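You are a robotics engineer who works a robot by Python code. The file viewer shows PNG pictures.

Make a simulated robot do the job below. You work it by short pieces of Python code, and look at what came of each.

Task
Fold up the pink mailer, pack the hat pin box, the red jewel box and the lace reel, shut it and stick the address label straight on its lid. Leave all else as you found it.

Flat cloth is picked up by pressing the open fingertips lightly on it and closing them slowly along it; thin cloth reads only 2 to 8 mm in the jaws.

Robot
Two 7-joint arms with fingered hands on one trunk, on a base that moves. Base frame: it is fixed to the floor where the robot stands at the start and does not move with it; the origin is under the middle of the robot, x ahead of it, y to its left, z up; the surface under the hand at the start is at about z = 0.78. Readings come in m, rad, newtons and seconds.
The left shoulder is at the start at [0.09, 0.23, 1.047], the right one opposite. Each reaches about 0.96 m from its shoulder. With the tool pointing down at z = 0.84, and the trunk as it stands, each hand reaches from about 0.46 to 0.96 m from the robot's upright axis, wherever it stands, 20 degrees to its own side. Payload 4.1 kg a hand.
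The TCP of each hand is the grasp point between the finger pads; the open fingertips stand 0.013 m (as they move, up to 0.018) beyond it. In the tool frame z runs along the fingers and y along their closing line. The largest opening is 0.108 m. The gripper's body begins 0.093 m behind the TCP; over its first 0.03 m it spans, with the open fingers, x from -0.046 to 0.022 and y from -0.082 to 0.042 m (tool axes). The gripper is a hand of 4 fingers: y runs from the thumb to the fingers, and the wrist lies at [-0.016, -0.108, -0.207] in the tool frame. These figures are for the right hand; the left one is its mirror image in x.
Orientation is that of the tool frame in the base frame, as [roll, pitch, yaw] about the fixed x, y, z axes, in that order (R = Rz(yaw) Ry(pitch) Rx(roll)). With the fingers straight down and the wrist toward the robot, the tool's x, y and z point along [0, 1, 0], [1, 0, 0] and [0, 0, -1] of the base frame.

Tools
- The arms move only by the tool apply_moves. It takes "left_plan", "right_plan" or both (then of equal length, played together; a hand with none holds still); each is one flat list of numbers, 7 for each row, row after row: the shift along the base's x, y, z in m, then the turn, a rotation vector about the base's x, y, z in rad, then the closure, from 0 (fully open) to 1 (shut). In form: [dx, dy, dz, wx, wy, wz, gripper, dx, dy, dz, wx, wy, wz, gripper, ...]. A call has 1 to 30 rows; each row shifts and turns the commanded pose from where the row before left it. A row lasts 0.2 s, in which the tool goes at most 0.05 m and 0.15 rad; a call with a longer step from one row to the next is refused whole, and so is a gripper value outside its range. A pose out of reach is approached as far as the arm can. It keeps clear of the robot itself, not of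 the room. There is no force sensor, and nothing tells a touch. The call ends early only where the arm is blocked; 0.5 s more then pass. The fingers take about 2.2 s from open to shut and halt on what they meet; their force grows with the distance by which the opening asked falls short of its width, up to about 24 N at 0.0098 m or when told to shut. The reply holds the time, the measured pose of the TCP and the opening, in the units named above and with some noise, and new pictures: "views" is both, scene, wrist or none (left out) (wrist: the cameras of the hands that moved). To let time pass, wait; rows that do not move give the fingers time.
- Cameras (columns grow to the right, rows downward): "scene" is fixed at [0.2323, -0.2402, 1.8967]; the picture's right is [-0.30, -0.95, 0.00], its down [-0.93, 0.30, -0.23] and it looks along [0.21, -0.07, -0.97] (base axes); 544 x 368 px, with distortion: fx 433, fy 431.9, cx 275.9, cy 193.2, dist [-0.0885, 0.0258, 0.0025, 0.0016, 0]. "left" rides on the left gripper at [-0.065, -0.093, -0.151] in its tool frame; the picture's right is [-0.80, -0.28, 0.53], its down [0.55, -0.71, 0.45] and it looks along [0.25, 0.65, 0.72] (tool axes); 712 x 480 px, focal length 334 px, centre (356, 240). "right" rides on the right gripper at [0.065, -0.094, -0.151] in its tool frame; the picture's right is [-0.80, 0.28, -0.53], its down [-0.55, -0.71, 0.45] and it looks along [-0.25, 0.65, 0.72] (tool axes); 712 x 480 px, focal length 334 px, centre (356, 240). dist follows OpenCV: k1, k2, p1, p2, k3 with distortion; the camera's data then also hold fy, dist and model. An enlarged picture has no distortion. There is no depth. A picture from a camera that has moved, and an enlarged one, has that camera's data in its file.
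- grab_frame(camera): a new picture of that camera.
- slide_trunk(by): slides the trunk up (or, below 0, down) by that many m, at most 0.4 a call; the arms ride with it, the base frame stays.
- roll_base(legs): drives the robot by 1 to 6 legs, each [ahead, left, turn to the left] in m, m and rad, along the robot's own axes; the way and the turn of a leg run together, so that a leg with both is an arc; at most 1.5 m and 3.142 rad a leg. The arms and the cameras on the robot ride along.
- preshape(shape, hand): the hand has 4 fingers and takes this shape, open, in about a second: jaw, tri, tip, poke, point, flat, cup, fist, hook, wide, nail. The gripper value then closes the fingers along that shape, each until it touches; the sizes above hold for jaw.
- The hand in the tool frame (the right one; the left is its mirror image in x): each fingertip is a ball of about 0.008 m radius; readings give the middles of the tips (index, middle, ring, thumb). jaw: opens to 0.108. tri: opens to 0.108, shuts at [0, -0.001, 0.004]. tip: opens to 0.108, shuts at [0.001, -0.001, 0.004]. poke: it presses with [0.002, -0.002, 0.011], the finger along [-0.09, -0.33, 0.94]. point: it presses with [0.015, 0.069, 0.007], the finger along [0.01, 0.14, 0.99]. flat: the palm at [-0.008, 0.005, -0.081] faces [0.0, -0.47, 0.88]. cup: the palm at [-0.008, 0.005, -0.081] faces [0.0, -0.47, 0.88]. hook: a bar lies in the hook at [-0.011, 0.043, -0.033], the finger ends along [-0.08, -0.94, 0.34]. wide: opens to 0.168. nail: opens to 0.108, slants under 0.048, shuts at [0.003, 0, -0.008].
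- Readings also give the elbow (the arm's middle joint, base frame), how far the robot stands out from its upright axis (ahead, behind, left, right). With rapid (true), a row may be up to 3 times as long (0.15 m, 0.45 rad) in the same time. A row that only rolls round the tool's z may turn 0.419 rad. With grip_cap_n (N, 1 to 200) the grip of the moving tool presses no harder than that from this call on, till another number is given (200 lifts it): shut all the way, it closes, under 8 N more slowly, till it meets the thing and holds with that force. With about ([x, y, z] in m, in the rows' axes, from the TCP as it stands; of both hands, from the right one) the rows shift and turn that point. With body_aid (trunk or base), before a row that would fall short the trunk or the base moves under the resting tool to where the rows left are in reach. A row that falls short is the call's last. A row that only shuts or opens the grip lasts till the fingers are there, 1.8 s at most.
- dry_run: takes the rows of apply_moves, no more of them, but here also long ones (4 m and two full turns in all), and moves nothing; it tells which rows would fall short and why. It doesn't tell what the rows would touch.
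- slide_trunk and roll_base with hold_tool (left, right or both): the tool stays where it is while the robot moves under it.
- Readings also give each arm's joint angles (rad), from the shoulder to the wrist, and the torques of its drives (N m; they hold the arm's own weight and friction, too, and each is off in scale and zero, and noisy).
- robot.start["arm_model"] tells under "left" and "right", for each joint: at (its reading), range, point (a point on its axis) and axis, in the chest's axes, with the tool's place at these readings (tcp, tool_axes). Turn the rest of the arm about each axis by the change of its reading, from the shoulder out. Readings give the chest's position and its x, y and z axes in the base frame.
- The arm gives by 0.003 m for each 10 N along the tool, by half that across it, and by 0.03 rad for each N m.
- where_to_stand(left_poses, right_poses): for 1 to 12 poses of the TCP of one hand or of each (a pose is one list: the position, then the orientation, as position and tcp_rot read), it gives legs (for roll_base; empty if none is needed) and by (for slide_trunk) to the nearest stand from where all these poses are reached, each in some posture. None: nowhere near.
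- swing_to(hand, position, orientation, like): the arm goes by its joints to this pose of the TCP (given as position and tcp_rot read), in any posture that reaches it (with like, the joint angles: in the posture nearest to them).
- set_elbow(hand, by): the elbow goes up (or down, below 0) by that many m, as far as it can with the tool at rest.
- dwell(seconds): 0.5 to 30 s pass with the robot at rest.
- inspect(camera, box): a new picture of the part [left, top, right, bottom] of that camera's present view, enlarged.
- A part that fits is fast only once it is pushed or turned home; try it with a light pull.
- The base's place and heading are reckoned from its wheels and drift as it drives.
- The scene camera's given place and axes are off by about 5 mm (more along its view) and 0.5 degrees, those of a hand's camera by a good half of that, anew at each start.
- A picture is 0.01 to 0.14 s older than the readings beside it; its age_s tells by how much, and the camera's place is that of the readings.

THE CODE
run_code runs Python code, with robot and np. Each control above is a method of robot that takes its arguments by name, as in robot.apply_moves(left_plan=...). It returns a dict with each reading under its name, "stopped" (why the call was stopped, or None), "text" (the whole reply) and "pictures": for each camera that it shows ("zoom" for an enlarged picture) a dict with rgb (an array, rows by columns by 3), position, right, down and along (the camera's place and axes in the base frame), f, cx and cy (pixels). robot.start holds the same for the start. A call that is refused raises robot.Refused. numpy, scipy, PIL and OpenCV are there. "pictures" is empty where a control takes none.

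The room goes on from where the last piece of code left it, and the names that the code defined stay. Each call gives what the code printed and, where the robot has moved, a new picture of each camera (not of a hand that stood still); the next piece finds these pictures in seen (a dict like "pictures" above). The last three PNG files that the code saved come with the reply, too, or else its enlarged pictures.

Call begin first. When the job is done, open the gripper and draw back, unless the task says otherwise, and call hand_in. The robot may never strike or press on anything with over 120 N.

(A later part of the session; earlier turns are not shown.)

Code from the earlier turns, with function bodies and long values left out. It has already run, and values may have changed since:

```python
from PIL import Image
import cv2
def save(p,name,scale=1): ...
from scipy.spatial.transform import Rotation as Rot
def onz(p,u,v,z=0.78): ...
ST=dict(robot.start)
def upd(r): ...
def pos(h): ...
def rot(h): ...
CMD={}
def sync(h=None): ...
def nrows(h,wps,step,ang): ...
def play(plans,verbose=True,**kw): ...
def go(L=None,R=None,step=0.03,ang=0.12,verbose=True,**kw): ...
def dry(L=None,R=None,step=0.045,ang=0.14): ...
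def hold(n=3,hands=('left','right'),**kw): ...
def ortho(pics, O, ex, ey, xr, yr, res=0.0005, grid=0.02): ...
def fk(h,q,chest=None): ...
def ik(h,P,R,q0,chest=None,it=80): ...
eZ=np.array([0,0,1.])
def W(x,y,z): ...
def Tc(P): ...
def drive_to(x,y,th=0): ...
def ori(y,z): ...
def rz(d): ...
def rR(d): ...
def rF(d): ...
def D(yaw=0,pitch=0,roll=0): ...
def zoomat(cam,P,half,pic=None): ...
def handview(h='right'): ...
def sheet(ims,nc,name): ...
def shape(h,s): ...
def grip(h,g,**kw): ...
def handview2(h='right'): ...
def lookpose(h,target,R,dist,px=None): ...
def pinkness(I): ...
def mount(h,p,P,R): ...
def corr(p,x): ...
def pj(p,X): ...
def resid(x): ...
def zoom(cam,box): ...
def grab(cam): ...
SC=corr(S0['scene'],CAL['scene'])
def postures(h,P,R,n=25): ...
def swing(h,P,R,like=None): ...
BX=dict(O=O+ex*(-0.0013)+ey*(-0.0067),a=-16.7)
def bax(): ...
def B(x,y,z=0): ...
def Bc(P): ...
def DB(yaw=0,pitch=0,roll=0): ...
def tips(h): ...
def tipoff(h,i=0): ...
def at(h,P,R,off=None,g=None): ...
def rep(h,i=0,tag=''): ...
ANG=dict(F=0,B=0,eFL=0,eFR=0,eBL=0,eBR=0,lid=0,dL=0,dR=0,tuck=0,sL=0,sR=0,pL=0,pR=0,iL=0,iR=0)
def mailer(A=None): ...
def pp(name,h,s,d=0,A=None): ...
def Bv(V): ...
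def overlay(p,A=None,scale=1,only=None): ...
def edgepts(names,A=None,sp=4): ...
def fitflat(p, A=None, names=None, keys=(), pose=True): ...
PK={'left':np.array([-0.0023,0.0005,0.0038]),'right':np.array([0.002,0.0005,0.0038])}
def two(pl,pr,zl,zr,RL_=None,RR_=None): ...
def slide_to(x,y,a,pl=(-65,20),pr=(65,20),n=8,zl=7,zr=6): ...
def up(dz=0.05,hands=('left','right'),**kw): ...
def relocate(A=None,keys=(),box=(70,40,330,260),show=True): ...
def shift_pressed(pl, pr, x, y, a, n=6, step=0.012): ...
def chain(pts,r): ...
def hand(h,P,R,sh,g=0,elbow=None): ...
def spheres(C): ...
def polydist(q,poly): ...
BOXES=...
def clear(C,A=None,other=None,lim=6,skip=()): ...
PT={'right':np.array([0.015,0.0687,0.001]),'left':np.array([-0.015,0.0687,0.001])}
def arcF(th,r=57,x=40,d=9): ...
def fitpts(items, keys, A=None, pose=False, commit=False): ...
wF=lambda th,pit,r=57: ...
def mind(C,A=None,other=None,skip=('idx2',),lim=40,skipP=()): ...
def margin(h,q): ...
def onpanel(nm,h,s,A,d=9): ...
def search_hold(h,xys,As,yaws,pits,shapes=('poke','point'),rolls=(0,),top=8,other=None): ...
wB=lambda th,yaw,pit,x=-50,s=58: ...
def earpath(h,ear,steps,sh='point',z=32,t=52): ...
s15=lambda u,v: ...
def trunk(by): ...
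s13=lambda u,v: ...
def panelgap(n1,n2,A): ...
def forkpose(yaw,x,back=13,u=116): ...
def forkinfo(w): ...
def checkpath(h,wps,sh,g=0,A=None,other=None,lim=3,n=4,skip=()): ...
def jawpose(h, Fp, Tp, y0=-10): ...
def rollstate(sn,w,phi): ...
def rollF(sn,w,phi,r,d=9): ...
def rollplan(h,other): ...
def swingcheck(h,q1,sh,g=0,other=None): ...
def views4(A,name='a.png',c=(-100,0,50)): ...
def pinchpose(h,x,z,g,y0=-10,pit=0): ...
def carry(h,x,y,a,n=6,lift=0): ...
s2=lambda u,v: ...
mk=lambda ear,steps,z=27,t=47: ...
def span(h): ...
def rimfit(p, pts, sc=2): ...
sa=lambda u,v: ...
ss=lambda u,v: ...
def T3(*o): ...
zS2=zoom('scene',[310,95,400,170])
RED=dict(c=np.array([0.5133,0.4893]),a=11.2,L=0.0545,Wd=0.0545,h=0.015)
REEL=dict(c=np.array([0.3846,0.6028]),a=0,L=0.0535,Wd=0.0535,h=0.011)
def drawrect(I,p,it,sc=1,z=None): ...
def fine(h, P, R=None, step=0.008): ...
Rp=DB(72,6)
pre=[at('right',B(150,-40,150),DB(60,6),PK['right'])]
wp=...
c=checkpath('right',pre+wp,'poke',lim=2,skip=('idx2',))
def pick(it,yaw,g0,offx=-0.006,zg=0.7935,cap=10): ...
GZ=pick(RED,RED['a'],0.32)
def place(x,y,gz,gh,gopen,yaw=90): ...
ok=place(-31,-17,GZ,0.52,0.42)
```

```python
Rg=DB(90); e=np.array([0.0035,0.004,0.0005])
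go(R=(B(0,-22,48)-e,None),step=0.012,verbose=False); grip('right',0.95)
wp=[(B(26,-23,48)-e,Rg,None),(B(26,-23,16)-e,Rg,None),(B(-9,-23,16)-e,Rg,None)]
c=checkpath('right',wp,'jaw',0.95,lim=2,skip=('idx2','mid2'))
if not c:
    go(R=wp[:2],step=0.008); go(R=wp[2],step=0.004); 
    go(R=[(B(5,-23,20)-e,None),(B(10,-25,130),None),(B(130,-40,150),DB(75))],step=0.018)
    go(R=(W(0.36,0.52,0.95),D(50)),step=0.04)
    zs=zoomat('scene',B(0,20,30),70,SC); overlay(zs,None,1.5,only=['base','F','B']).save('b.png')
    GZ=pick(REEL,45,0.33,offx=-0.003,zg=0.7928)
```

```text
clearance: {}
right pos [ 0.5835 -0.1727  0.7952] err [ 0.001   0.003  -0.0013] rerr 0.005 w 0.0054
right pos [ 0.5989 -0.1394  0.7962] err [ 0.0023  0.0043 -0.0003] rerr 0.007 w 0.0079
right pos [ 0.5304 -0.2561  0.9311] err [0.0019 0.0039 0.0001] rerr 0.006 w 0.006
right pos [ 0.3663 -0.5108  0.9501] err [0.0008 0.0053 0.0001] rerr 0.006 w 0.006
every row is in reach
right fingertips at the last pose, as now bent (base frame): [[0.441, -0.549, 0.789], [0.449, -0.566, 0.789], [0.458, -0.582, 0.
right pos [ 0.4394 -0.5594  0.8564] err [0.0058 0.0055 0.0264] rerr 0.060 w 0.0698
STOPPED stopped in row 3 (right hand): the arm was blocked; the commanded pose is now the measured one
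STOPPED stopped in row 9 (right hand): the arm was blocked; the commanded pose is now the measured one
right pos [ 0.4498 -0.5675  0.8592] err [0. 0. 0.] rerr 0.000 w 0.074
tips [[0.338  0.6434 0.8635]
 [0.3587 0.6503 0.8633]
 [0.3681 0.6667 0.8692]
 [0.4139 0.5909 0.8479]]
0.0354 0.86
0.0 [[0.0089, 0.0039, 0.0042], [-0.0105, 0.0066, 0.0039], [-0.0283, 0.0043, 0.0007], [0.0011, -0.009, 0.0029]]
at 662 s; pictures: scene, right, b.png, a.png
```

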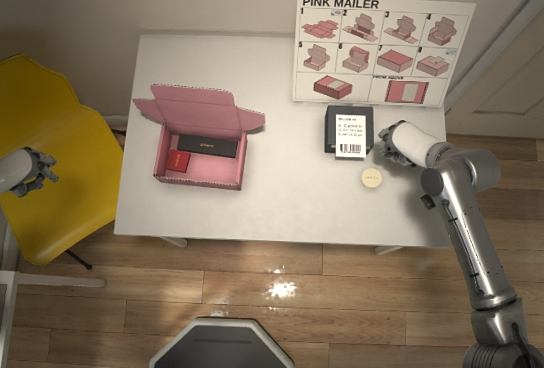

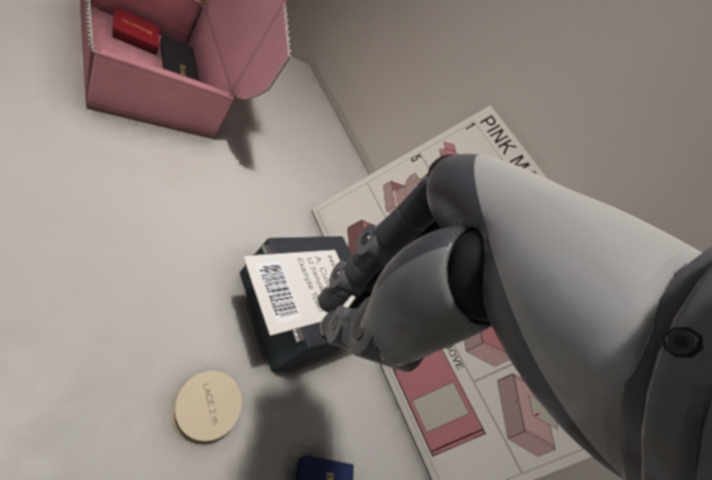

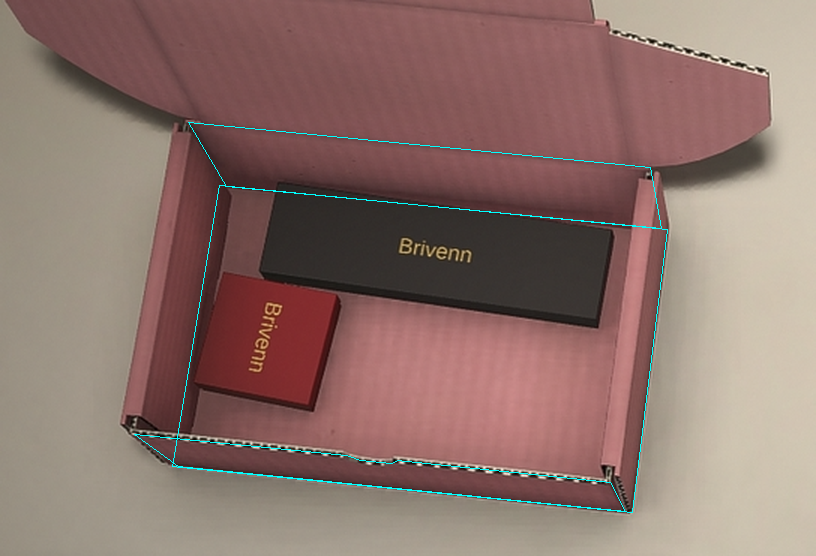

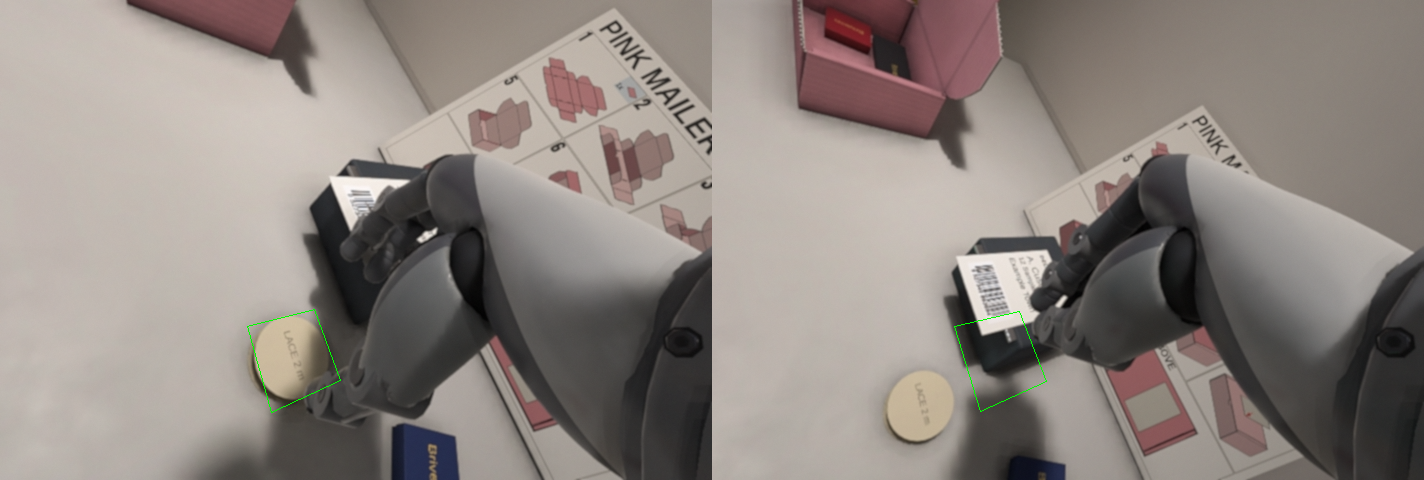

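```python
class Blocked(Exception): pass
_play=play
def play(plans,verbose=True,**kw):
    r=_play(plans,verbose,**kw)
    if r is not None and r['stopped']: raise Blocked(r['stopped'])
    return r
go(R=(W(0.45,0.48,0.97),D(20)),step=0.03)
zS3=zoom('scene',[310,95,400,170])
a=zS2['rgb'].astype(float); b=zS3['rgb'].astype(float)
g1=cv2.cvtColor(zS2['rgb'],cv2.COLOR_RGB2GRAY); g2=cv2.cvtColor(zS3['rgb'],cv2.COLOR_RGB2GRAY)
for nm,(u0,v0,u1,v1) in dict(labeltop=(180,105,320,160),barcode=(180,235,320,305),printerBL=(125,45,170,90),printerFR=(325,230,370,300)).items():
    m=cv2.matchTemplate(g2[v0-25:v1+25,u0-25:u1+25],g1[v0:v1,u0:u1],cv2.TM_CCOEFF_NORMED); _,mx,_,l=cv2.minMaxLoc(m); print(nm,round(mx,2),np.array(l)-25)
sheet([Image.fromarray(zS2['rgb']),Image.fromarray(zS3['rgb'])],2,'a.png')
save(zoomat('right',W(0.33,0.68,0.85),70),'b.png',1.3)
s15=lambda u,v:np.array([(u+0.5)/1.5-0.5,(v+0.5)/1.5-0.5])
print([Bc(onz(zs,*s15(u,v),0.7977)) for u,v in ((225,273),(336,293),(311,402),(197,381),(260,271),(598,320))])
```

```text
right pos [ 0.2924 -0.5882  0.9647] err [-0.0047 -0.0012 -0.0053] rerr 0.036 w 0.0
labeltop 0.92 [ 0 -1]
barcode 0.88 [ 0 -1]
printerBL 0.99 [ 0 -1]
printerFR 0.99 [ 0 -1]
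[array([-93.6,  21.5,  16.7]), array([-40.6,  17.1,  16.7]), array([-44.3, -36.3,  16.7]), array([-98.2, -31.7,  16.7]), array([-77.5,  24.1,  16.7]), array([82.3, 16.5, 16.7])]
at 663 s; pictures: scene, right, a.png, b.png
```

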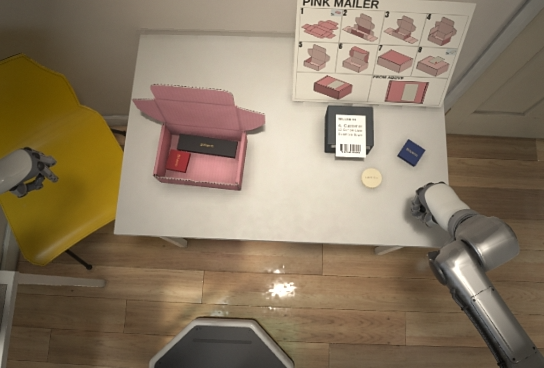

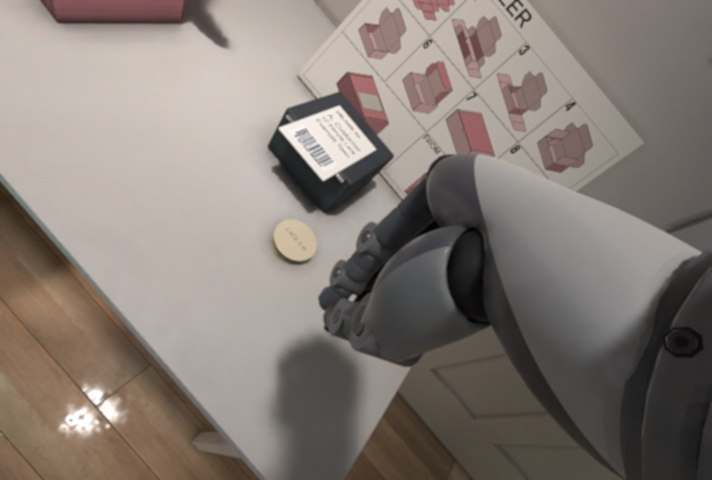

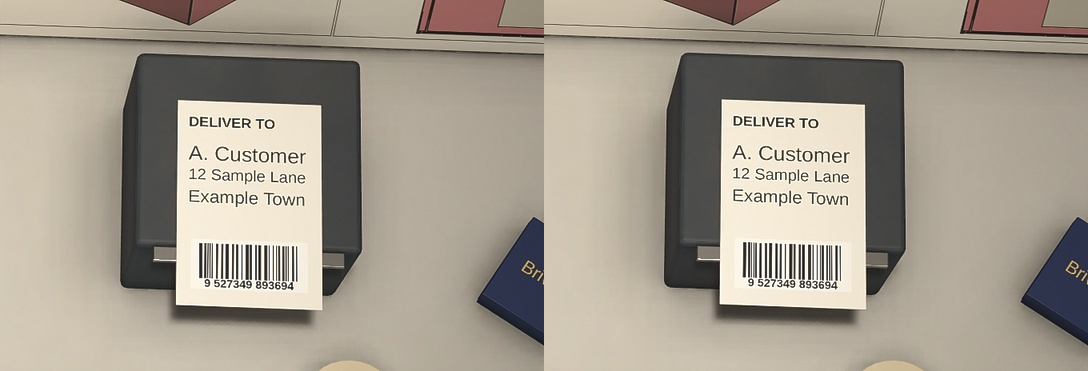

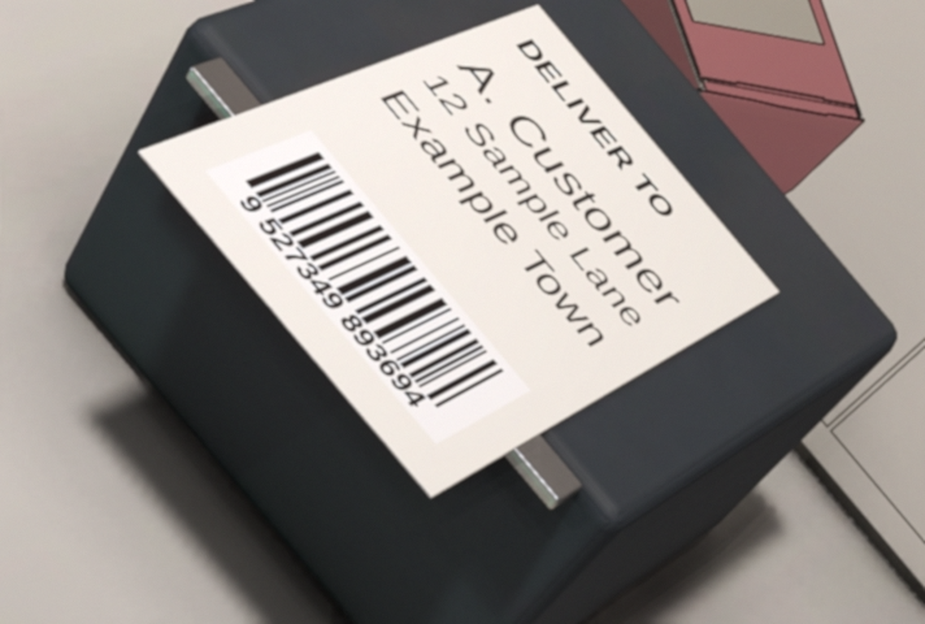

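```python
def resync(h):
    Ps=[];Rs=[]
    for k in range(4): upd(robot.grab_frame(camera=h)); upd(robot.dwell(seconds=0.5)); Ps.append(pos(h)); Rs.append(rot(h).as_quat())
    CMD[h]=[np.mean(Ps,0),Rot.from_quat(Rs).mean()]
resync('right')
BOXES['printer']=([0.256,0.662,0.78],[0.381,0.80,0.857]); BOXES['label']=([0.278,0.636,0.853],[0.359,0.67,0.858]); BOXES['blue']=([0.455,0.64,0.78],[0.535,0.72,0.797])
for yaw in (-45,-30,-15,90,105,120):
    Rg=D(yaw); c=W(*REEL['c'],0)-Rg.apply([-0.003,0,0]); out={}
    for z in (0.794,0.81,0.83,0.85,0.87):
        for k,v in clear(hand('right',c+eZ*z,Rg,'jaw',0.33),lim=25).items():
            if 'table' not in k: out[k]=min(v,out.get(k,99))
    q,e,_=ik('right',c+eZ*0.8,Rg,ST['right_joint angles']); print(yaw,round(margin('right',q),2),round(float(e),3),sorted(out.items(),key=lambda x:x[1])[:3])
```

```text
-45 0.73 0.0 [('ring1-blue', 19), ('ring2-blue', 20), ('mid1-blue', 23)]
-30 0.91 0.0 [('idx1-printer', 12), ('idx2-printer', 13), ('idx0-printer', 13)]
-15 1.06 0.0 [('idx1-printer', 5), ('idx0-printer', 6), ('idx2-printer', 6)]
90 0.24 0.014 [('ring1-label', -1), ('ring0-label', -1), ('ring2-label', 0)]
105 0.31 0.033 [('ring0-label', 11), ('ring1-label', 13), ('ring2-label', 13)]
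120 0.3 0.054 [('palm-label', 19), ('ring0-label', 24)]
at 665 s; pictures: scene
```

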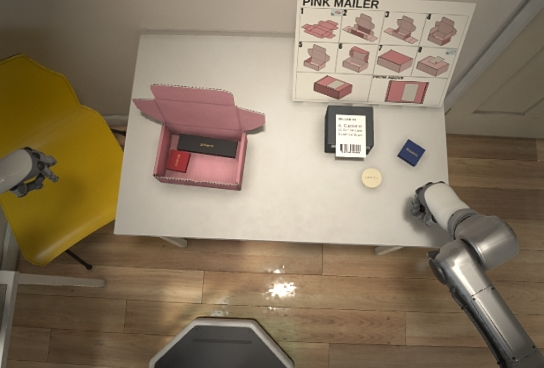

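```python
go(R=(W(0.25,0.48,0.97),D(60,20)),step=0.04); shape('right','poke')
Rp=DB(80,24)
pre=[at('right',B(120,-30,150),DB(72,22),PK['right']),at('right',B(-62,-8,120),Rp,PK['right'])]
wp=[at('right',B(-64,-8,36),Rp,PK['right']),at('right',B(-64,-8,19),Rp,PK['right']),at('right',B(-44,-12,19),Rp,PK['right'])]
c=checkpath('right',pre+wp,'poke',lim=3); t=dry(R=pre+wp); print(t[:100])
if t.startswith('every') and not c:
    go(R=pre); e=fine('right',wp[0][0],step=0.012); rep('right'); go(R=(wp[1][0]-e,None),step=0.004); rep('right')
    go(R=(wp[2][0]-e,None),step=0.003); rep('right')
    go(R=[at('right',B(-44,-12,60),Rp,PK['right']),at('right',B(-30,-15,130),Rp,PK['right']),pre[0],(W(0.3,0.48,0.97),D(30,10))],step=0.025)
    zs=zoomat('scene',B(0,20,30),70,SC); overlay(zs,None,1.5,only=['base','F','B']).save('a.png')
```

```text
right pos [ 0.3665 -0.3996  0.9683] err [ 0.001  -0.0005 -0.0017] rerr 0.006 w 0.0
clearance: {}
every row is in reach
right fingertips at the last pose, as now bent (base frame): [[0.626, -0.111, 
right pos [ 0.6374 -0.0987  0.9036] err [ 0.0017  0.0013 -0.0007] rerr 0.005 w 0.0
 [-61.8  -6.7  35.1] [ 2.2 -2.  -1.4] [0.0032, -0.0007, 0.0028] [25.56, 2.39, 6.18, 6.82, -0.06, 0.22, 0.35]
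right pos [ 0.6369 -0.0975  0.8074] err [ 0.0025 -0.0013  0.0027] rerr 0.004 w 0.0
 [-63.9  -7.9  23.6] [ 2.5 -1.3  2.7] [0.0018, -0.0001, 0.003] [20.1, 1.73, 3.11, 3.74, -0.7, -0.31, 0.17]
right pos [ 0.6247 -0.1118  0.8083] err [0.0021 0.001  0.0036] rerr 0.008 w 0.0
 [-50.1 -12.6  25.4] [2.1 1.  3.6] [0.0019, 0.0041, 0.0039] [20.05, 5.07, 3.6, 3.11, -1.02, -0.71, 0.16]
right pos [ 0.3488 -0.4472  0.9675] err [ 0.0004 -0.0011 -0.0025] rerr 0.005 w 0.0
at 686 s; pictures: scene, right, a.png
```

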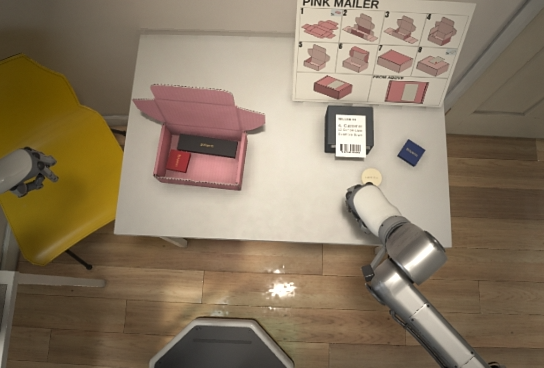

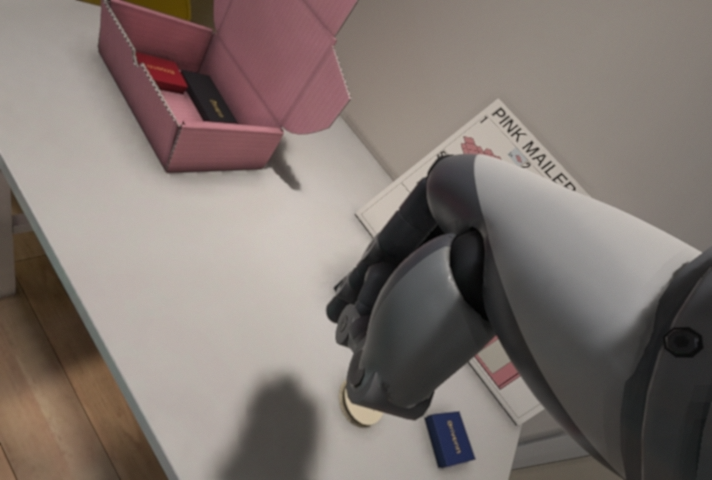

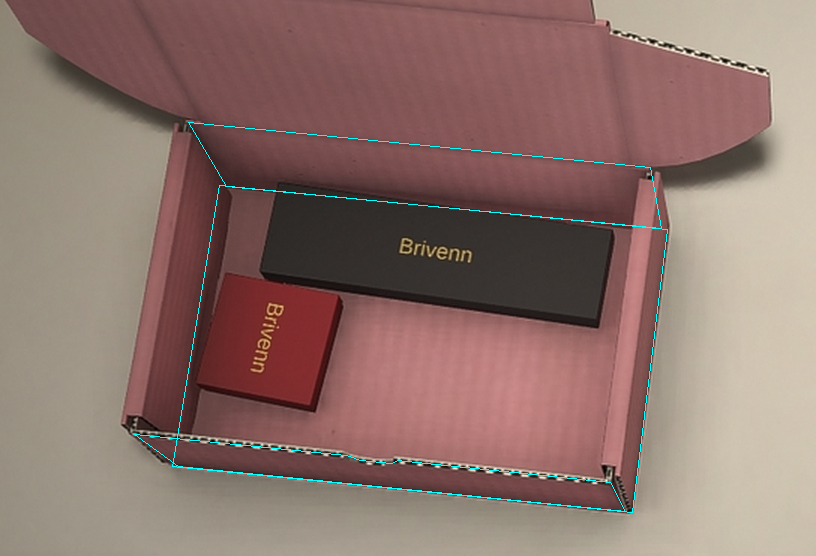

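```python
INB={'hatI':([-78,17,0],[83,68,17]),'redI':([-97,-36,0],[-40,20,17])}
def clearI(C,lim=3):
    N,X,Rr=spheres(C); a,b=bax(); d=X-BX['O']; Q=np.stack([d@a,d@b,d@eZ],-1)*1000; out={}
    for nm,(lo,hi) in INB.items():
        dd=np.linalg.norm(np.maximum(0,np.maximum(lo-Q,Q-hi)),axis=1)-Rr*1000
        for n in set(N[dd<lim]):
            if n!='idx2': out[n+'-'+nm]=round(float(dd[N==n].min()))
    return out
res_=[]
for sh,pits in (('poke',(15,22,28)),('point',(-15,-8,0))):
  for yaw in (20,40,60,80):
    for pit in pits:
      for rol in (-10,0,12):
        w=at('right',B(-90.5,32,15),DB(yaw,pit,rol),(PK if sh=='poke' else PT)['right']); C=hand('right',w[0],w[1],sh)
        c={**clear(C,lim=12,skip=('idx2',)),**clearI(C,12)}; c={k:v for k,v in c.items() if not k.startswith('idx1') or k.endswith(('iL','B'))}
        c2={k:v for k,v in c.items() if not k.startswith('idx1')}
        res_.append((min(list(c2.values())+[12]),min(list(c.values())+[12]),sh,yaw,pit,rol,sorted(c.items(),key=lambda x:x[1])[:3]))
for r_ in sorted(res_,key=lambda r:-(r[0]+2*r[1]))[:6]: print(r_)
print([Bc(onz(zs,*s15(u,v),0.7977)) for u,v in ((227,274),(338,294),(313,403),(199,382),(260,271),(279,183))])
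```

```text
(12, 6, 'point', 40, 0, 12, [('idx1-iL', 6)])
(12, 5, 'point', 20, -15, 12, [('idx1-iL', 5)])
(12, 5, 'point', 20, -8, 12, [('idx1-iL', 5)])
(12, 5, 'point', 20, 0, 12, [('idx1-iL', 5)])
(10, 6, 'point', 40, -8, 12, [('idx1-iL', 6), ('ring0-lid', 10), ('palm-lid', 10)])
(12, 5, 'point', 40, 0, 0, [('idx1-iL', 5)])
[array([-92.6,  21.1,  16.7]), array([-39.6,  16.7,  16.7]), array([-43.3, -36.6,  16.7]), array([-97.2, -32.1,  16.7]), array([-77.5,  24.1,  16.7]), array([-75.3,  68.1,  16.7])]
at 686 s; pictures: none, as the robot has not moved
```

```python
shape('right','point'); Rp=DB(40,0,8)
P=lambda x,y,z:at('right',B(x,y,z),Rp,PT['right'])
pre=[P(80,-20,160),P(-75,20,125),P(-88,35,95)]; wp=[P(-89.5,35,40),P(-90,35,16),P(-88.5,27,16),P(-77,9,16)]
c=checkpath('right',pre+wp,'point',lim=3,skip=('idx2',)); t=dry(R=pre+wp); print(t[:100])
def tipfix(h,target,R,n=2,i=0):
    # mean offset of the fingertip's reading from where it was sent
    return np.mean([(hold(1,(h,),verbose=False),tips(h)[i]-target)[1] for _ in range(n)],0)
if t.startswith('every') and not c:
    go(R=pre); go(R=wp[0],step=0.012); e=tipfix('right',B(-89.5,35,40),Rp,3); print(e)
    go(R=(wp[1][0]-e,None),step=0.005); rep('right'); I1=Image.fromarray(zoomat('right',tips('right')[0],130)['rgb'])
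    go(R=[(w[0]-e,None) for w in wp[2:]],step=0.003); rep('right'); I2=Image.fromarray(zoomat('right',tips('right')[0],130)['rgb'])
    go(R=[P(-79,13,22),P(-75,13,120),P(80,-20,160),(W(0.3,0.42,0.97),D(30,10))],step=0.025)
    zs=zoomat('scene',B(0,20,30),70,SC); overlay(zs,None,1.5,only=['base','F','B']).save('a.png'); sheet([I1,I2],2,'b.png')
```

```text
clearance: {}
every row is in reach
right fingertips at the last pose, as now bent (base frame): [[0.659, -0.091, 
right pos [ 0.6236 -0.1234  0.8732] err [ 0.0004  0.001  -0.0017] rerr 0.004 w 0.104
right pos [ 0.6245 -0.1223  0.8188] err [ 0.0007  0.0007 -0.0011] rerr 0.004 w 0.104
[ 0.0002 -0.001  -0.0002]
right pos [ 0.6246 -0.1225  0.7942] err [ 0.0008 -0.0009 -0.0019] rerr 0.002 w 0.104
 [-88.5  35.4  14.8] [ 0.8 -0.9 -1.9] [0.0138, 0.0675, 0.0004] [23.93, 1.42, 6.61, 6.66, -1.15, 0.57, 0.34]
right pos [ 0.597  -0.1235  0.7958] err [ 0.0022 -0.0005 -0.0003] rerr 0.004 w 0.104
 [-75.9   9.5  16.6] [ 2.2 -0.5 -0.3] [0.0142, 0.0663, 0.0004] [23.44, 1.62, 7.15, 6.6, -1.08, 0.5, 0.27]
right pos [ 0.2933 -0.4262  0.967 ] err [ 0.0012 -0.0006 -0.003 ] rerr 0.003 w 0.104
at 704 s; pictures: scene, right, a.png, b.png
```

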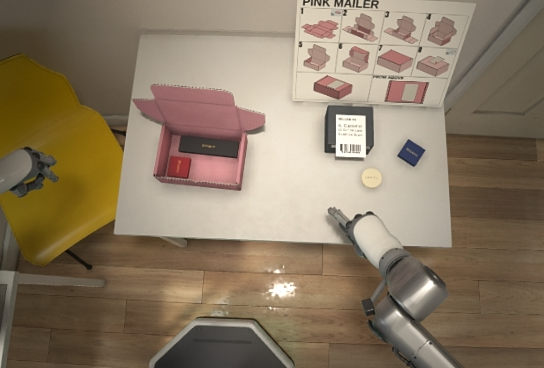

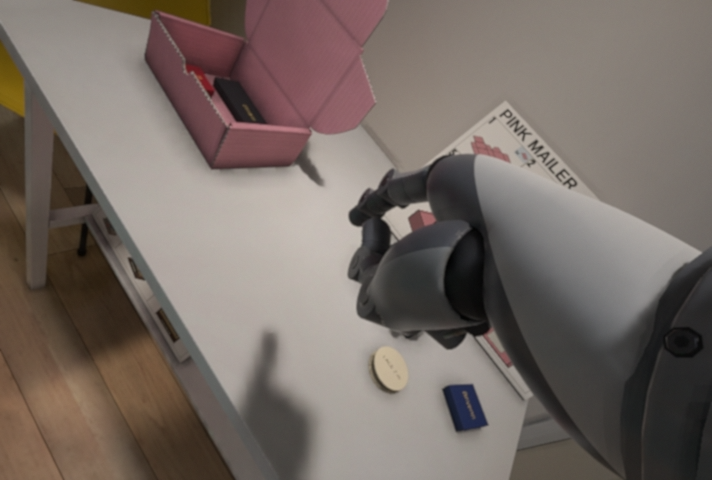

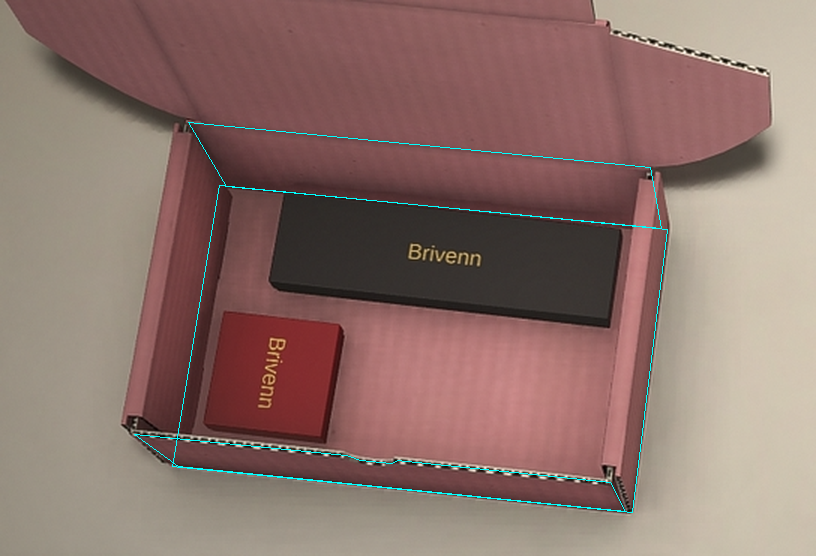

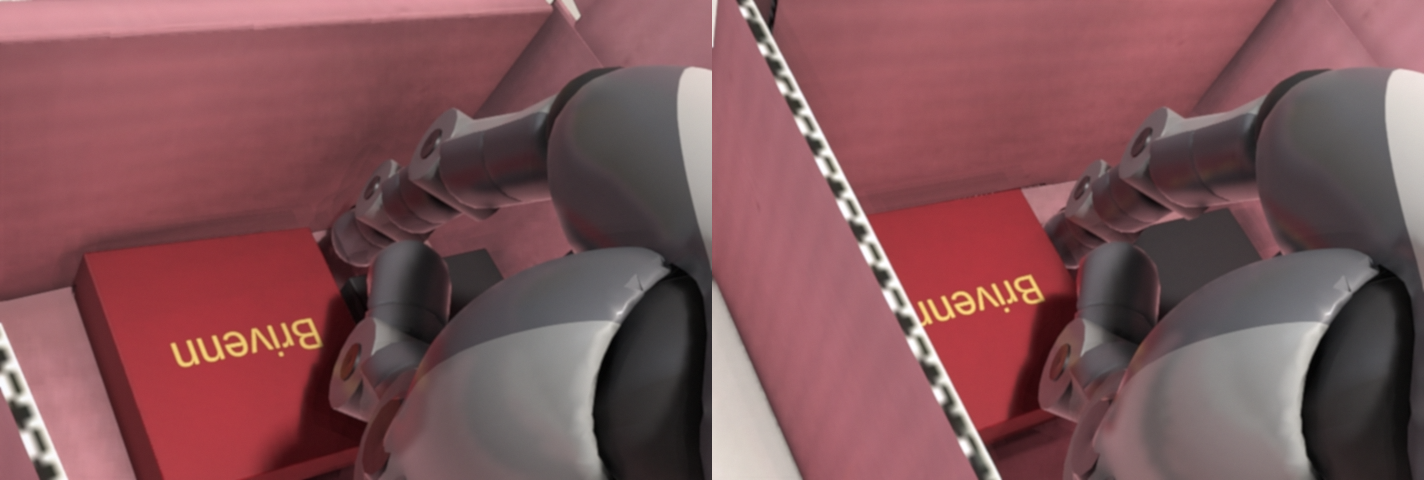

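```python
print([Bc(onz(zs,*s15(u,v),0.7977)) for u,v in ((224,312),(341,324),(325,435),(205,425),(270,282),(609,319))])
Rp=DB(72,12,0)
pre=[P(100,-30,160),P(-60,-22,125)]; wp=[P(-65,-24,36),P(-65,-24,19),P(-47,-12,19)]
c=checkpath('right',pre+wp,'point',lim=3,skip=('idx2',)); t=dry(R=pre+wp); print(t[:100])
if t.startswith('every') and not c:
    go(R=pre); go(R=wp[0],step=0.012); e=tipfix('right',B(-65,-24,36),Rp,2); rep('right')
    go(R=(wp[1][0]-e,None),step=0.004); rep('right')
    go(R=(wp[2][0]-e,None),step=0.003); rep('right')
    go(R=[P(-47,-12,50),P(-45,-15,125),P(100,-30,160),(W(0.3,0.42,0.97),D(30,10))],step=0.025)
    zs=zoomat('scene',B(0,20,30),70,SC); overlay(zs,None,1.5,only=['base','F','B']).save('a.png')
```

```text
[array([-91. ,   2.6,  16.7]), array([-36.1,   2.4,  16.7]), array([-35.5, -51.2,  16.7]), array([-91.1, -52.1,  16.7]), array([-72. ,  19.3,  16.7]), array([87.3, 17.5, 16.7])]
clearance: {}
every row is in reach
right fingertips at the last pose, as now bent (base frame): [[0.626, -0.112, 
right pos [ 0.589  -0.1536  0.8895] err [ 0.0012  0.0001 -0.0032] rerr 0.003 w 0.104
right pos [ 0.5894 -0.147   0.8006] err [ 0.0014  0.0013 -0.0031] rerr 0.003 w 0.104
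 [-64.  -23.   32.7] [ 1.6  1.  -3.4] [0.0142, 0.0663, 0.0004] [24.06, 3.9, 8.1, 6.18, -0.66, 0.57, 0.36]
right pos [ 0.5898 -0.1469  0.7896] err [ 0.0022 -0.     -0.0004] rerr 0.007 w 0.104
 [-66.6 -21.5  24.6] [ 2.2 -0.  -0.4] [0.0135, 0.0693, -0.0012] [22.04, 3.54, 6.83, 5.68, -0.53, 0.16, 0.25]
right pos [ 0.5938 -0.167   0.7891] err [ 0.0025  0.0012 -0.0009] rerr 0.007 w 0.104
 [-48.7 -11.3  22.4] [ 2.5  1.2 -0.9] [0.0145, 0.0675, 0.0002] [22.26, 5.25, 6.56, 3.7, -0.96, -0.12, 0.21]
right pos [ 0.2941 -0.4269  0.9676] err [ 0.002  -0.0013 -0.0024] rerr 0.009 w 0.0
at 719 s; pictures: scene, right, a.png
```

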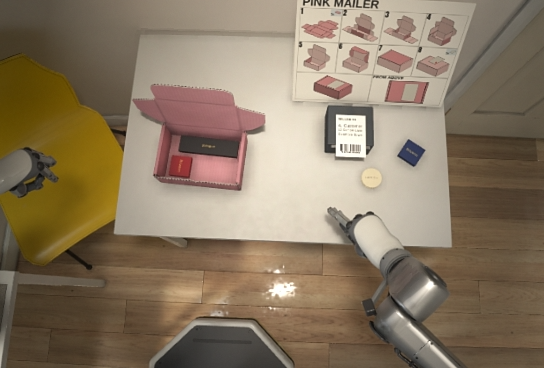

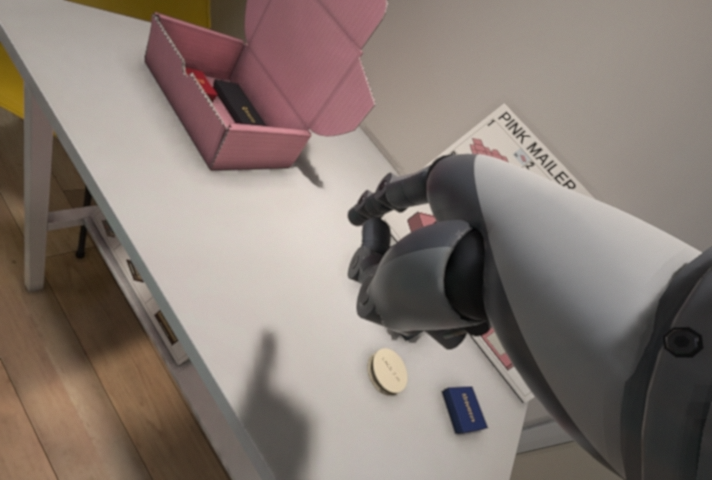

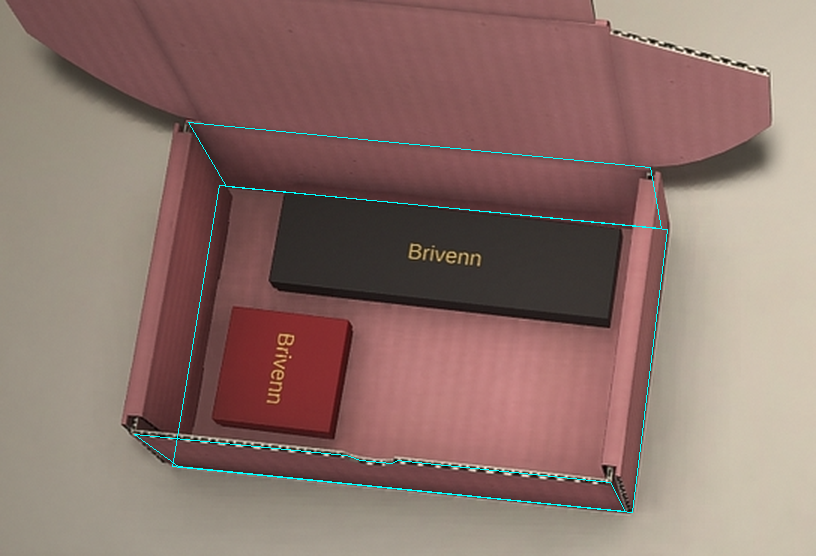

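```python
Rp=DB(60,0,4)
pre=[P(100,-30,160),P(-80,-24,125),P(-90,-24,85)]; wp=[P(-91,-24,36),P(-91.5,-24,21.5),P(-87,-23,18),P(-76,-20,16)]
c=checkpath('right',pre+wp,'point',lim=3,skip=('idx2',)); t=dry(R=pre+wp); print(t[:100])
if t.startswith('every') and not c:
    go(R=pre); go(R=wp[0],step=0.012); e=tipfix('right',B(-91,-24,36),Rp,3); rep('right')
    go(R=(wp[1][0]-e,None),step=0.004); rep('right')
    go(R=[(w[0]-e,None) for w in wp[2:]],step=0.003); rep('right')
    go(R=[P(-80,-20,22),P(-78,-20,125),P(100,-30,160),(W(0.3,0.42,0.97),D(30,10))],step=0.025)
    zs=zoomat('scene',B(0,20,30),70,SC); overlay(zs,None,1.5,only=['base','F','B']).save('a.png')
```

```text
clearance: {(4, 'thumb0-F'): -2, (5, 'thumb0-F'): -2, (6, 'thumb0-F'): 0}
every row is in reach
right fingertips at the last pose, as now bent (base frame): [[0.631, -0.08, 0
at 719 s; pictures: scene
```

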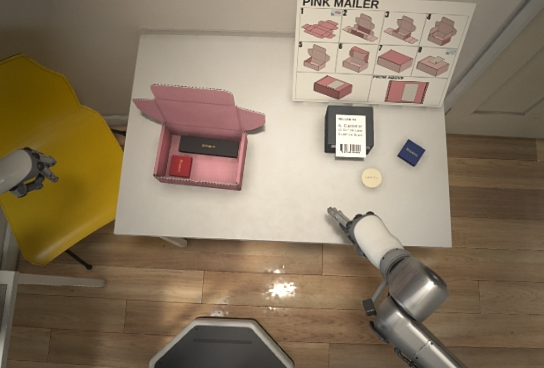

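```python
Rp=DB(76,0,2)
pre=[P(100,-30,160),P(-80,-24,125),P(-90,-24,85)]; wp=[P(-91,-24,36),P(-91.5,-24,21.5),P(-87,-23,18),P(-76,-20,16)]
c=checkpath('right',pre+wp,'point',lim=3,skip=('idx2',)); t=dry(R=pre+wp); print(t[:100])
if t.startswith('every') and not c:
    go(R=pre); go(R=wp[0],step=0.012); e=tipfix('right',B(-91,-24,36),Rp,3); rep('right')
    go(R=(wp[1][0]-e,None),step=0.004); rep('right')
    go(R=[(w[0]-e,None) for w in wp[2:]],step=0.003); rep('right')
    go(R=[P(-80,-20,22),P(-78,-20,125),P(100,-30,160),(W(0.3,0.42,0.97),D(30,10))],step=0.025)
    zs=zoomat('scene',B(0,20,30),70,SC); overlay(zs,None,1.5,only=['base','F','B']).save('a.png')
```

```text
clearance: {}
every row is in reach
right fingertips at the last pose, as now bent (base frame): [[0.631, -0.08, 0
right pos [ 0.6039 -0.1281  0.8634] err [ 0.0023  0.0006 -0.0031] rerr 0.006 w 0.0
right pos [ 0.6033 -0.127   0.8146] err [ 0.0013  0.0008 -0.0029] rerr 0.007 w 0.0
 [-91.  -23.8  34.4] [ 1.1  0.7 -3. ] [0.0149, 0.0676, -0.0003] [25.9, 3.55, 7.97, 5.03, -0.64, 0.39, 0.31]
right pos [ 0.6035 -0.1271  0.8024] err [ 0.0014  0.0001 -0.0021] rerr 0.009 w 0.0
 [-92.2 -23.3  22.8] [ 1.4  0.1 -2.1] [0.0151, 0.0687, -0.0004] [24.7, 3.21, 7.26, 4.45, -0.65, 0.18, 0.27]
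right pos [ 0.6029 -0.1433  0.7946] err [ 0.0034 -0.0003 -0.0044] rerr 0.008 w 0.0
 [-76.5 -17.2  15.1] [ 3.4 -0.3 -4.4] [0.0149, 0.0681, -0.0006] [25.62, 3.62, 7.67, 5.23, -0.57, 0.33, 0.28]
right pos [ 0.2935 -0.426   0.9662] err [ 0.0014 -0.0004 -0.0038] rerr 0.005 w 0.0
at 734 s; pictures: scene, a.png
```

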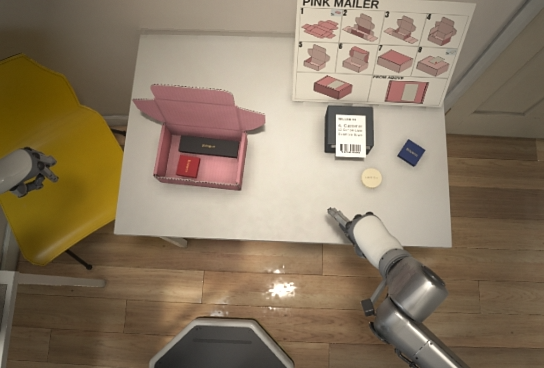

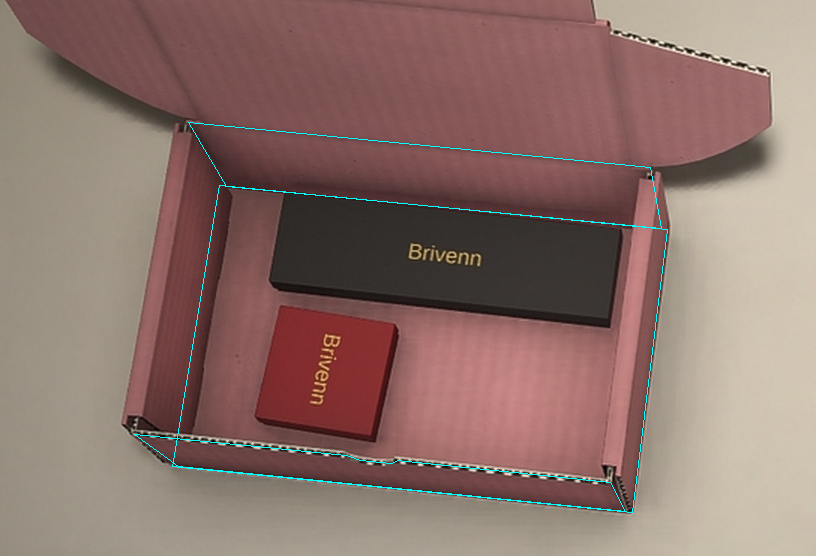

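```python
print([Bc(onz(zs,*s15(u,v),0.7977)) for u,v in ((282,306),(397,324),(375,434),(255,416))])
shape('right','jaw')
Rg=D(-42); c=W(*REEL['c'],0)-Rg.apply([-0.003,0,0])
wp=[(c+eZ*0.92,Rg,0.33),(c+eZ*0.83,Rg,0.33),(c+eZ*0.80,Rg,0.33)]
grip('right',0.33)
cc=checkpath('right',wp,'jaw',0.33,lim=5)
if not cc: GZ=pick(REEL,-42,0.33,offx=-0.003,zg=0.7932)
```

```text
[array([-64.7,   8.2,  16.7]), array([-10.2,   5. ,  16.7]), array([-12.7, -48.4,  16.7]), array([-68.9, -45.5,  16.7])]
clearance: {}
every row is in reach
right fingertips at the last pose, as now bent (base frame): [[0.467, -0.601, 0.787], [0.451, -0.611, 0.787], [0.436, -0.62, 0.7
right pos [ 0.4405 -0.5676  0.8283] err [ 0.0029 -0.0014 -0.0017] rerr 0.004 w 0.0717
right pos [ 0.438  -0.5657  0.7934] err [ 0.0023 -0.0009 -0.0016] rerr 0.004 w 0.0717
tips [[0.4039 0.6441 0.7891]
 [0.4183 0.6317 0.7896]
 [0.433  0.6195 0.7938]
 [0.3556 0.5691 0.79  ]]
0.0461 0.7937
0.0454 [[0.0095, 0.0299, 0.0043], [-0.0094, 0.0326, 0.0052], [-0.0267, 0.0244, -0.0007], [-0.0031, -0.0311, 0.0019]]
at 749 s; pictures: scene, right, a.png
```

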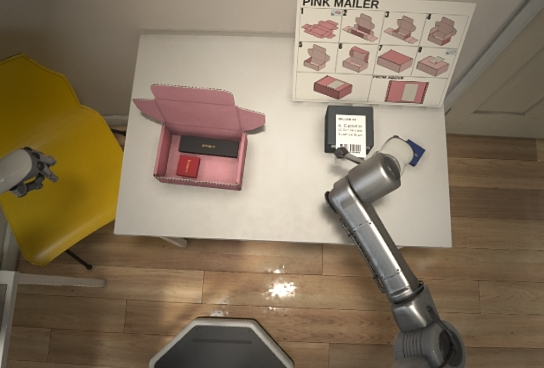

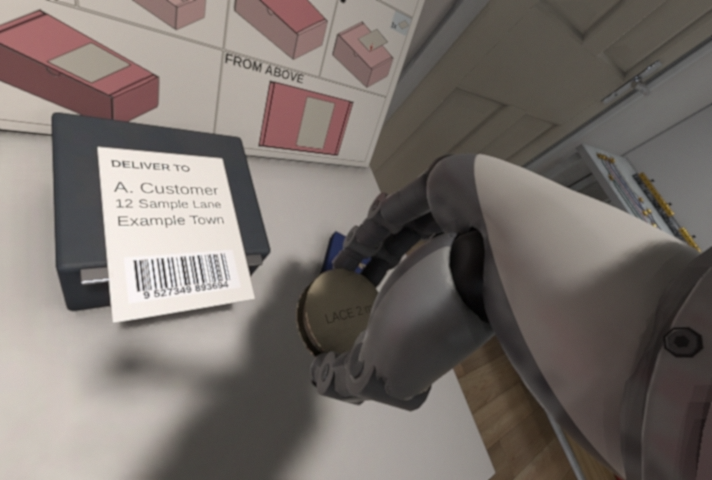

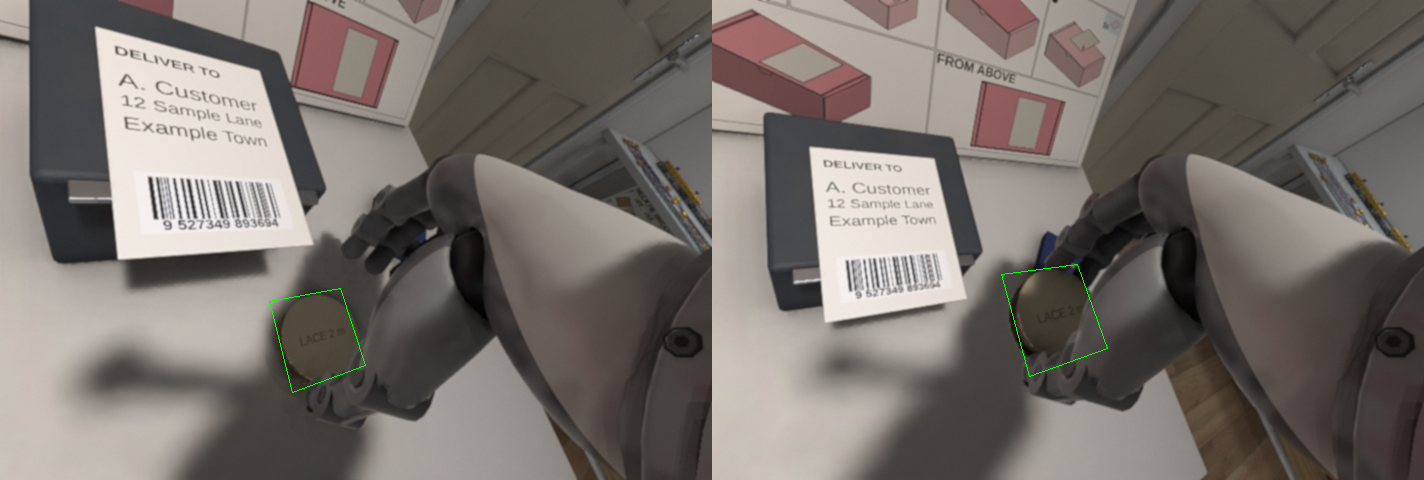

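```python
import inspect as _i
print(ANG, BX)
print(pos('right'),pos('left'))
```

```text
{'F': np.float64(86.9), 'B': np.float64(87.7), 'eFL': 90, 'eFR': 90, 'eBL': 90, 'eBR': 90, 'lid': np.float64(-0.7), 'dL': 0, 'dR': 0, 'tuck': 0, 'sL': 90, 'sR': 90, 'pL': 90, 'pR': 90, 'iL': 90, 'iR': 90} {'O': array([ 0.6175, -0.1572,  0.781 ]), 'a': np.float64(-3.7843815298551875)}
[ 0.4386 -0.566   0.9127] [0.6118 0.1611 1.001 ]
at 749 s; pictures: none, as the robot has not moved
```

```python
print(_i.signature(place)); print(ST['right_grip_width'])
ok=place(43,-17,GZ,0.55,0.45); print(ok)
```

```text
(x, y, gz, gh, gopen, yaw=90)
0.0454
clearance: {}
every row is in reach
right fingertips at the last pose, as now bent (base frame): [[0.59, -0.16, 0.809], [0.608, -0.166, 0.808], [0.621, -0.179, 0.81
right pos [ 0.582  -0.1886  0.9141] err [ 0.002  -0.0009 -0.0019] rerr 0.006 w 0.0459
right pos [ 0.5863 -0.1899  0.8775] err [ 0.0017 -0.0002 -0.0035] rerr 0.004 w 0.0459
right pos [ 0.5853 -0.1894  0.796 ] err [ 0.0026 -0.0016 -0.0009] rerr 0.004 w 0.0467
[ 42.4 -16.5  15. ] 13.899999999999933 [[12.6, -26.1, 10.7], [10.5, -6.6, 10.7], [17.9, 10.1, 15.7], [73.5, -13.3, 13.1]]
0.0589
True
at 764 s; pictures: scene, right
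```

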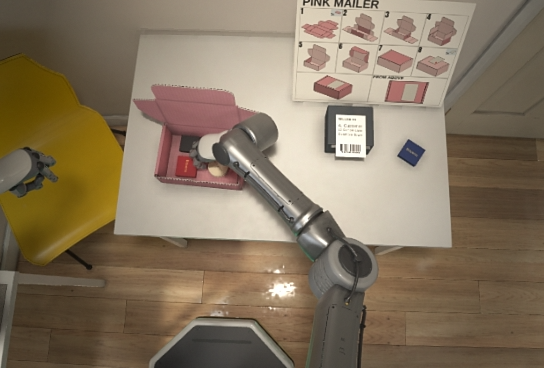

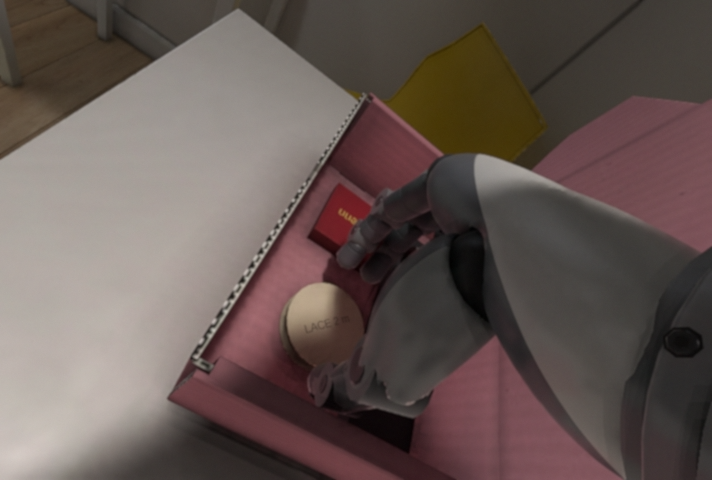

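```python
wp=[(B(43,-20,130),None,None),(B(130,-40,150),DB(80),None),(W(0.25,0.48,0.98),D(45),None)]
checkpath('right',wp,'jaw',0.45); t=dry(R=wp); print(t[:100])
go(R=wp[0],step=0.015); go(R=wp[1:])
p=zoomat('scene',B(0,20,60),75,SC); I1=Image.fromarray(p['rgb']); I1.save('a.png')
p2=zoom('scene',[290,0,475,110]); Image.fromarray(p2['rgb']).save('b.png'); print(p2['rgb'].shape)
```

```text
clearance: {}
every row is in reach
right fingertips at the last pose, as now bent (base frame): [[0.397, -0.376, 
right pos [ 0.5839 -0.1902  0.9097] err [ 0.0021 -0.0017 -0.0013] rerr 0.004 w 0.0592
right pos [ 0.3661 -0.3996  0.9795] err [ 0.0006 -0.0005 -0.0005] rerr 0.006 w 0.0592
(371, 544, 3)
at 769 s; pictures: scene, right, a.png, b.png
```

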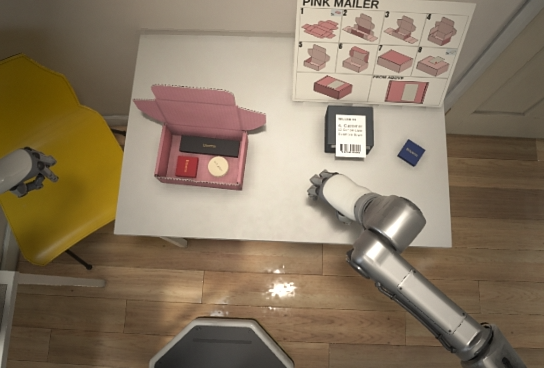

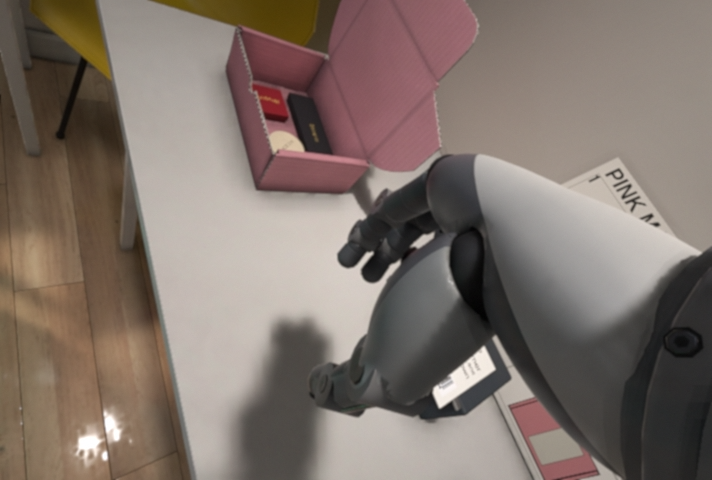

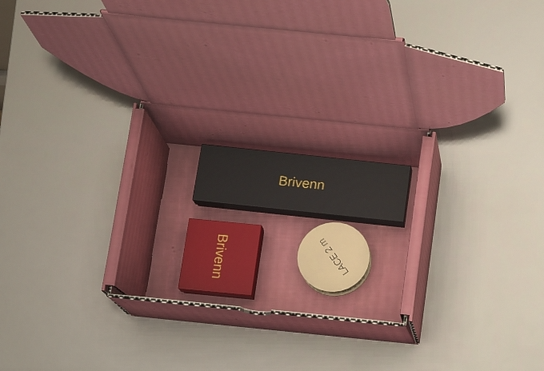

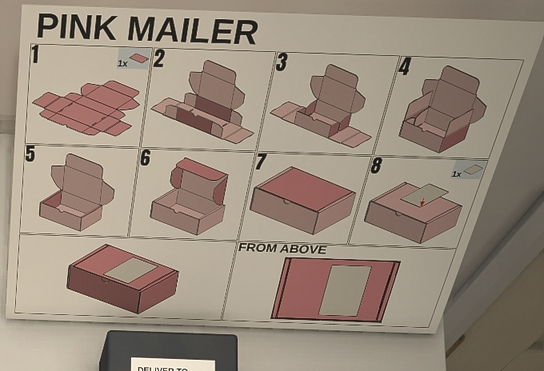

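```python
p=zoomat('scene',B(0,30,100),90,SC); I=overlay(p,ANG,2); 
try: I.save('a.png')
except Exception as e: print(type(I),e)
```

```text
at 769 s; pictures: a.png
```

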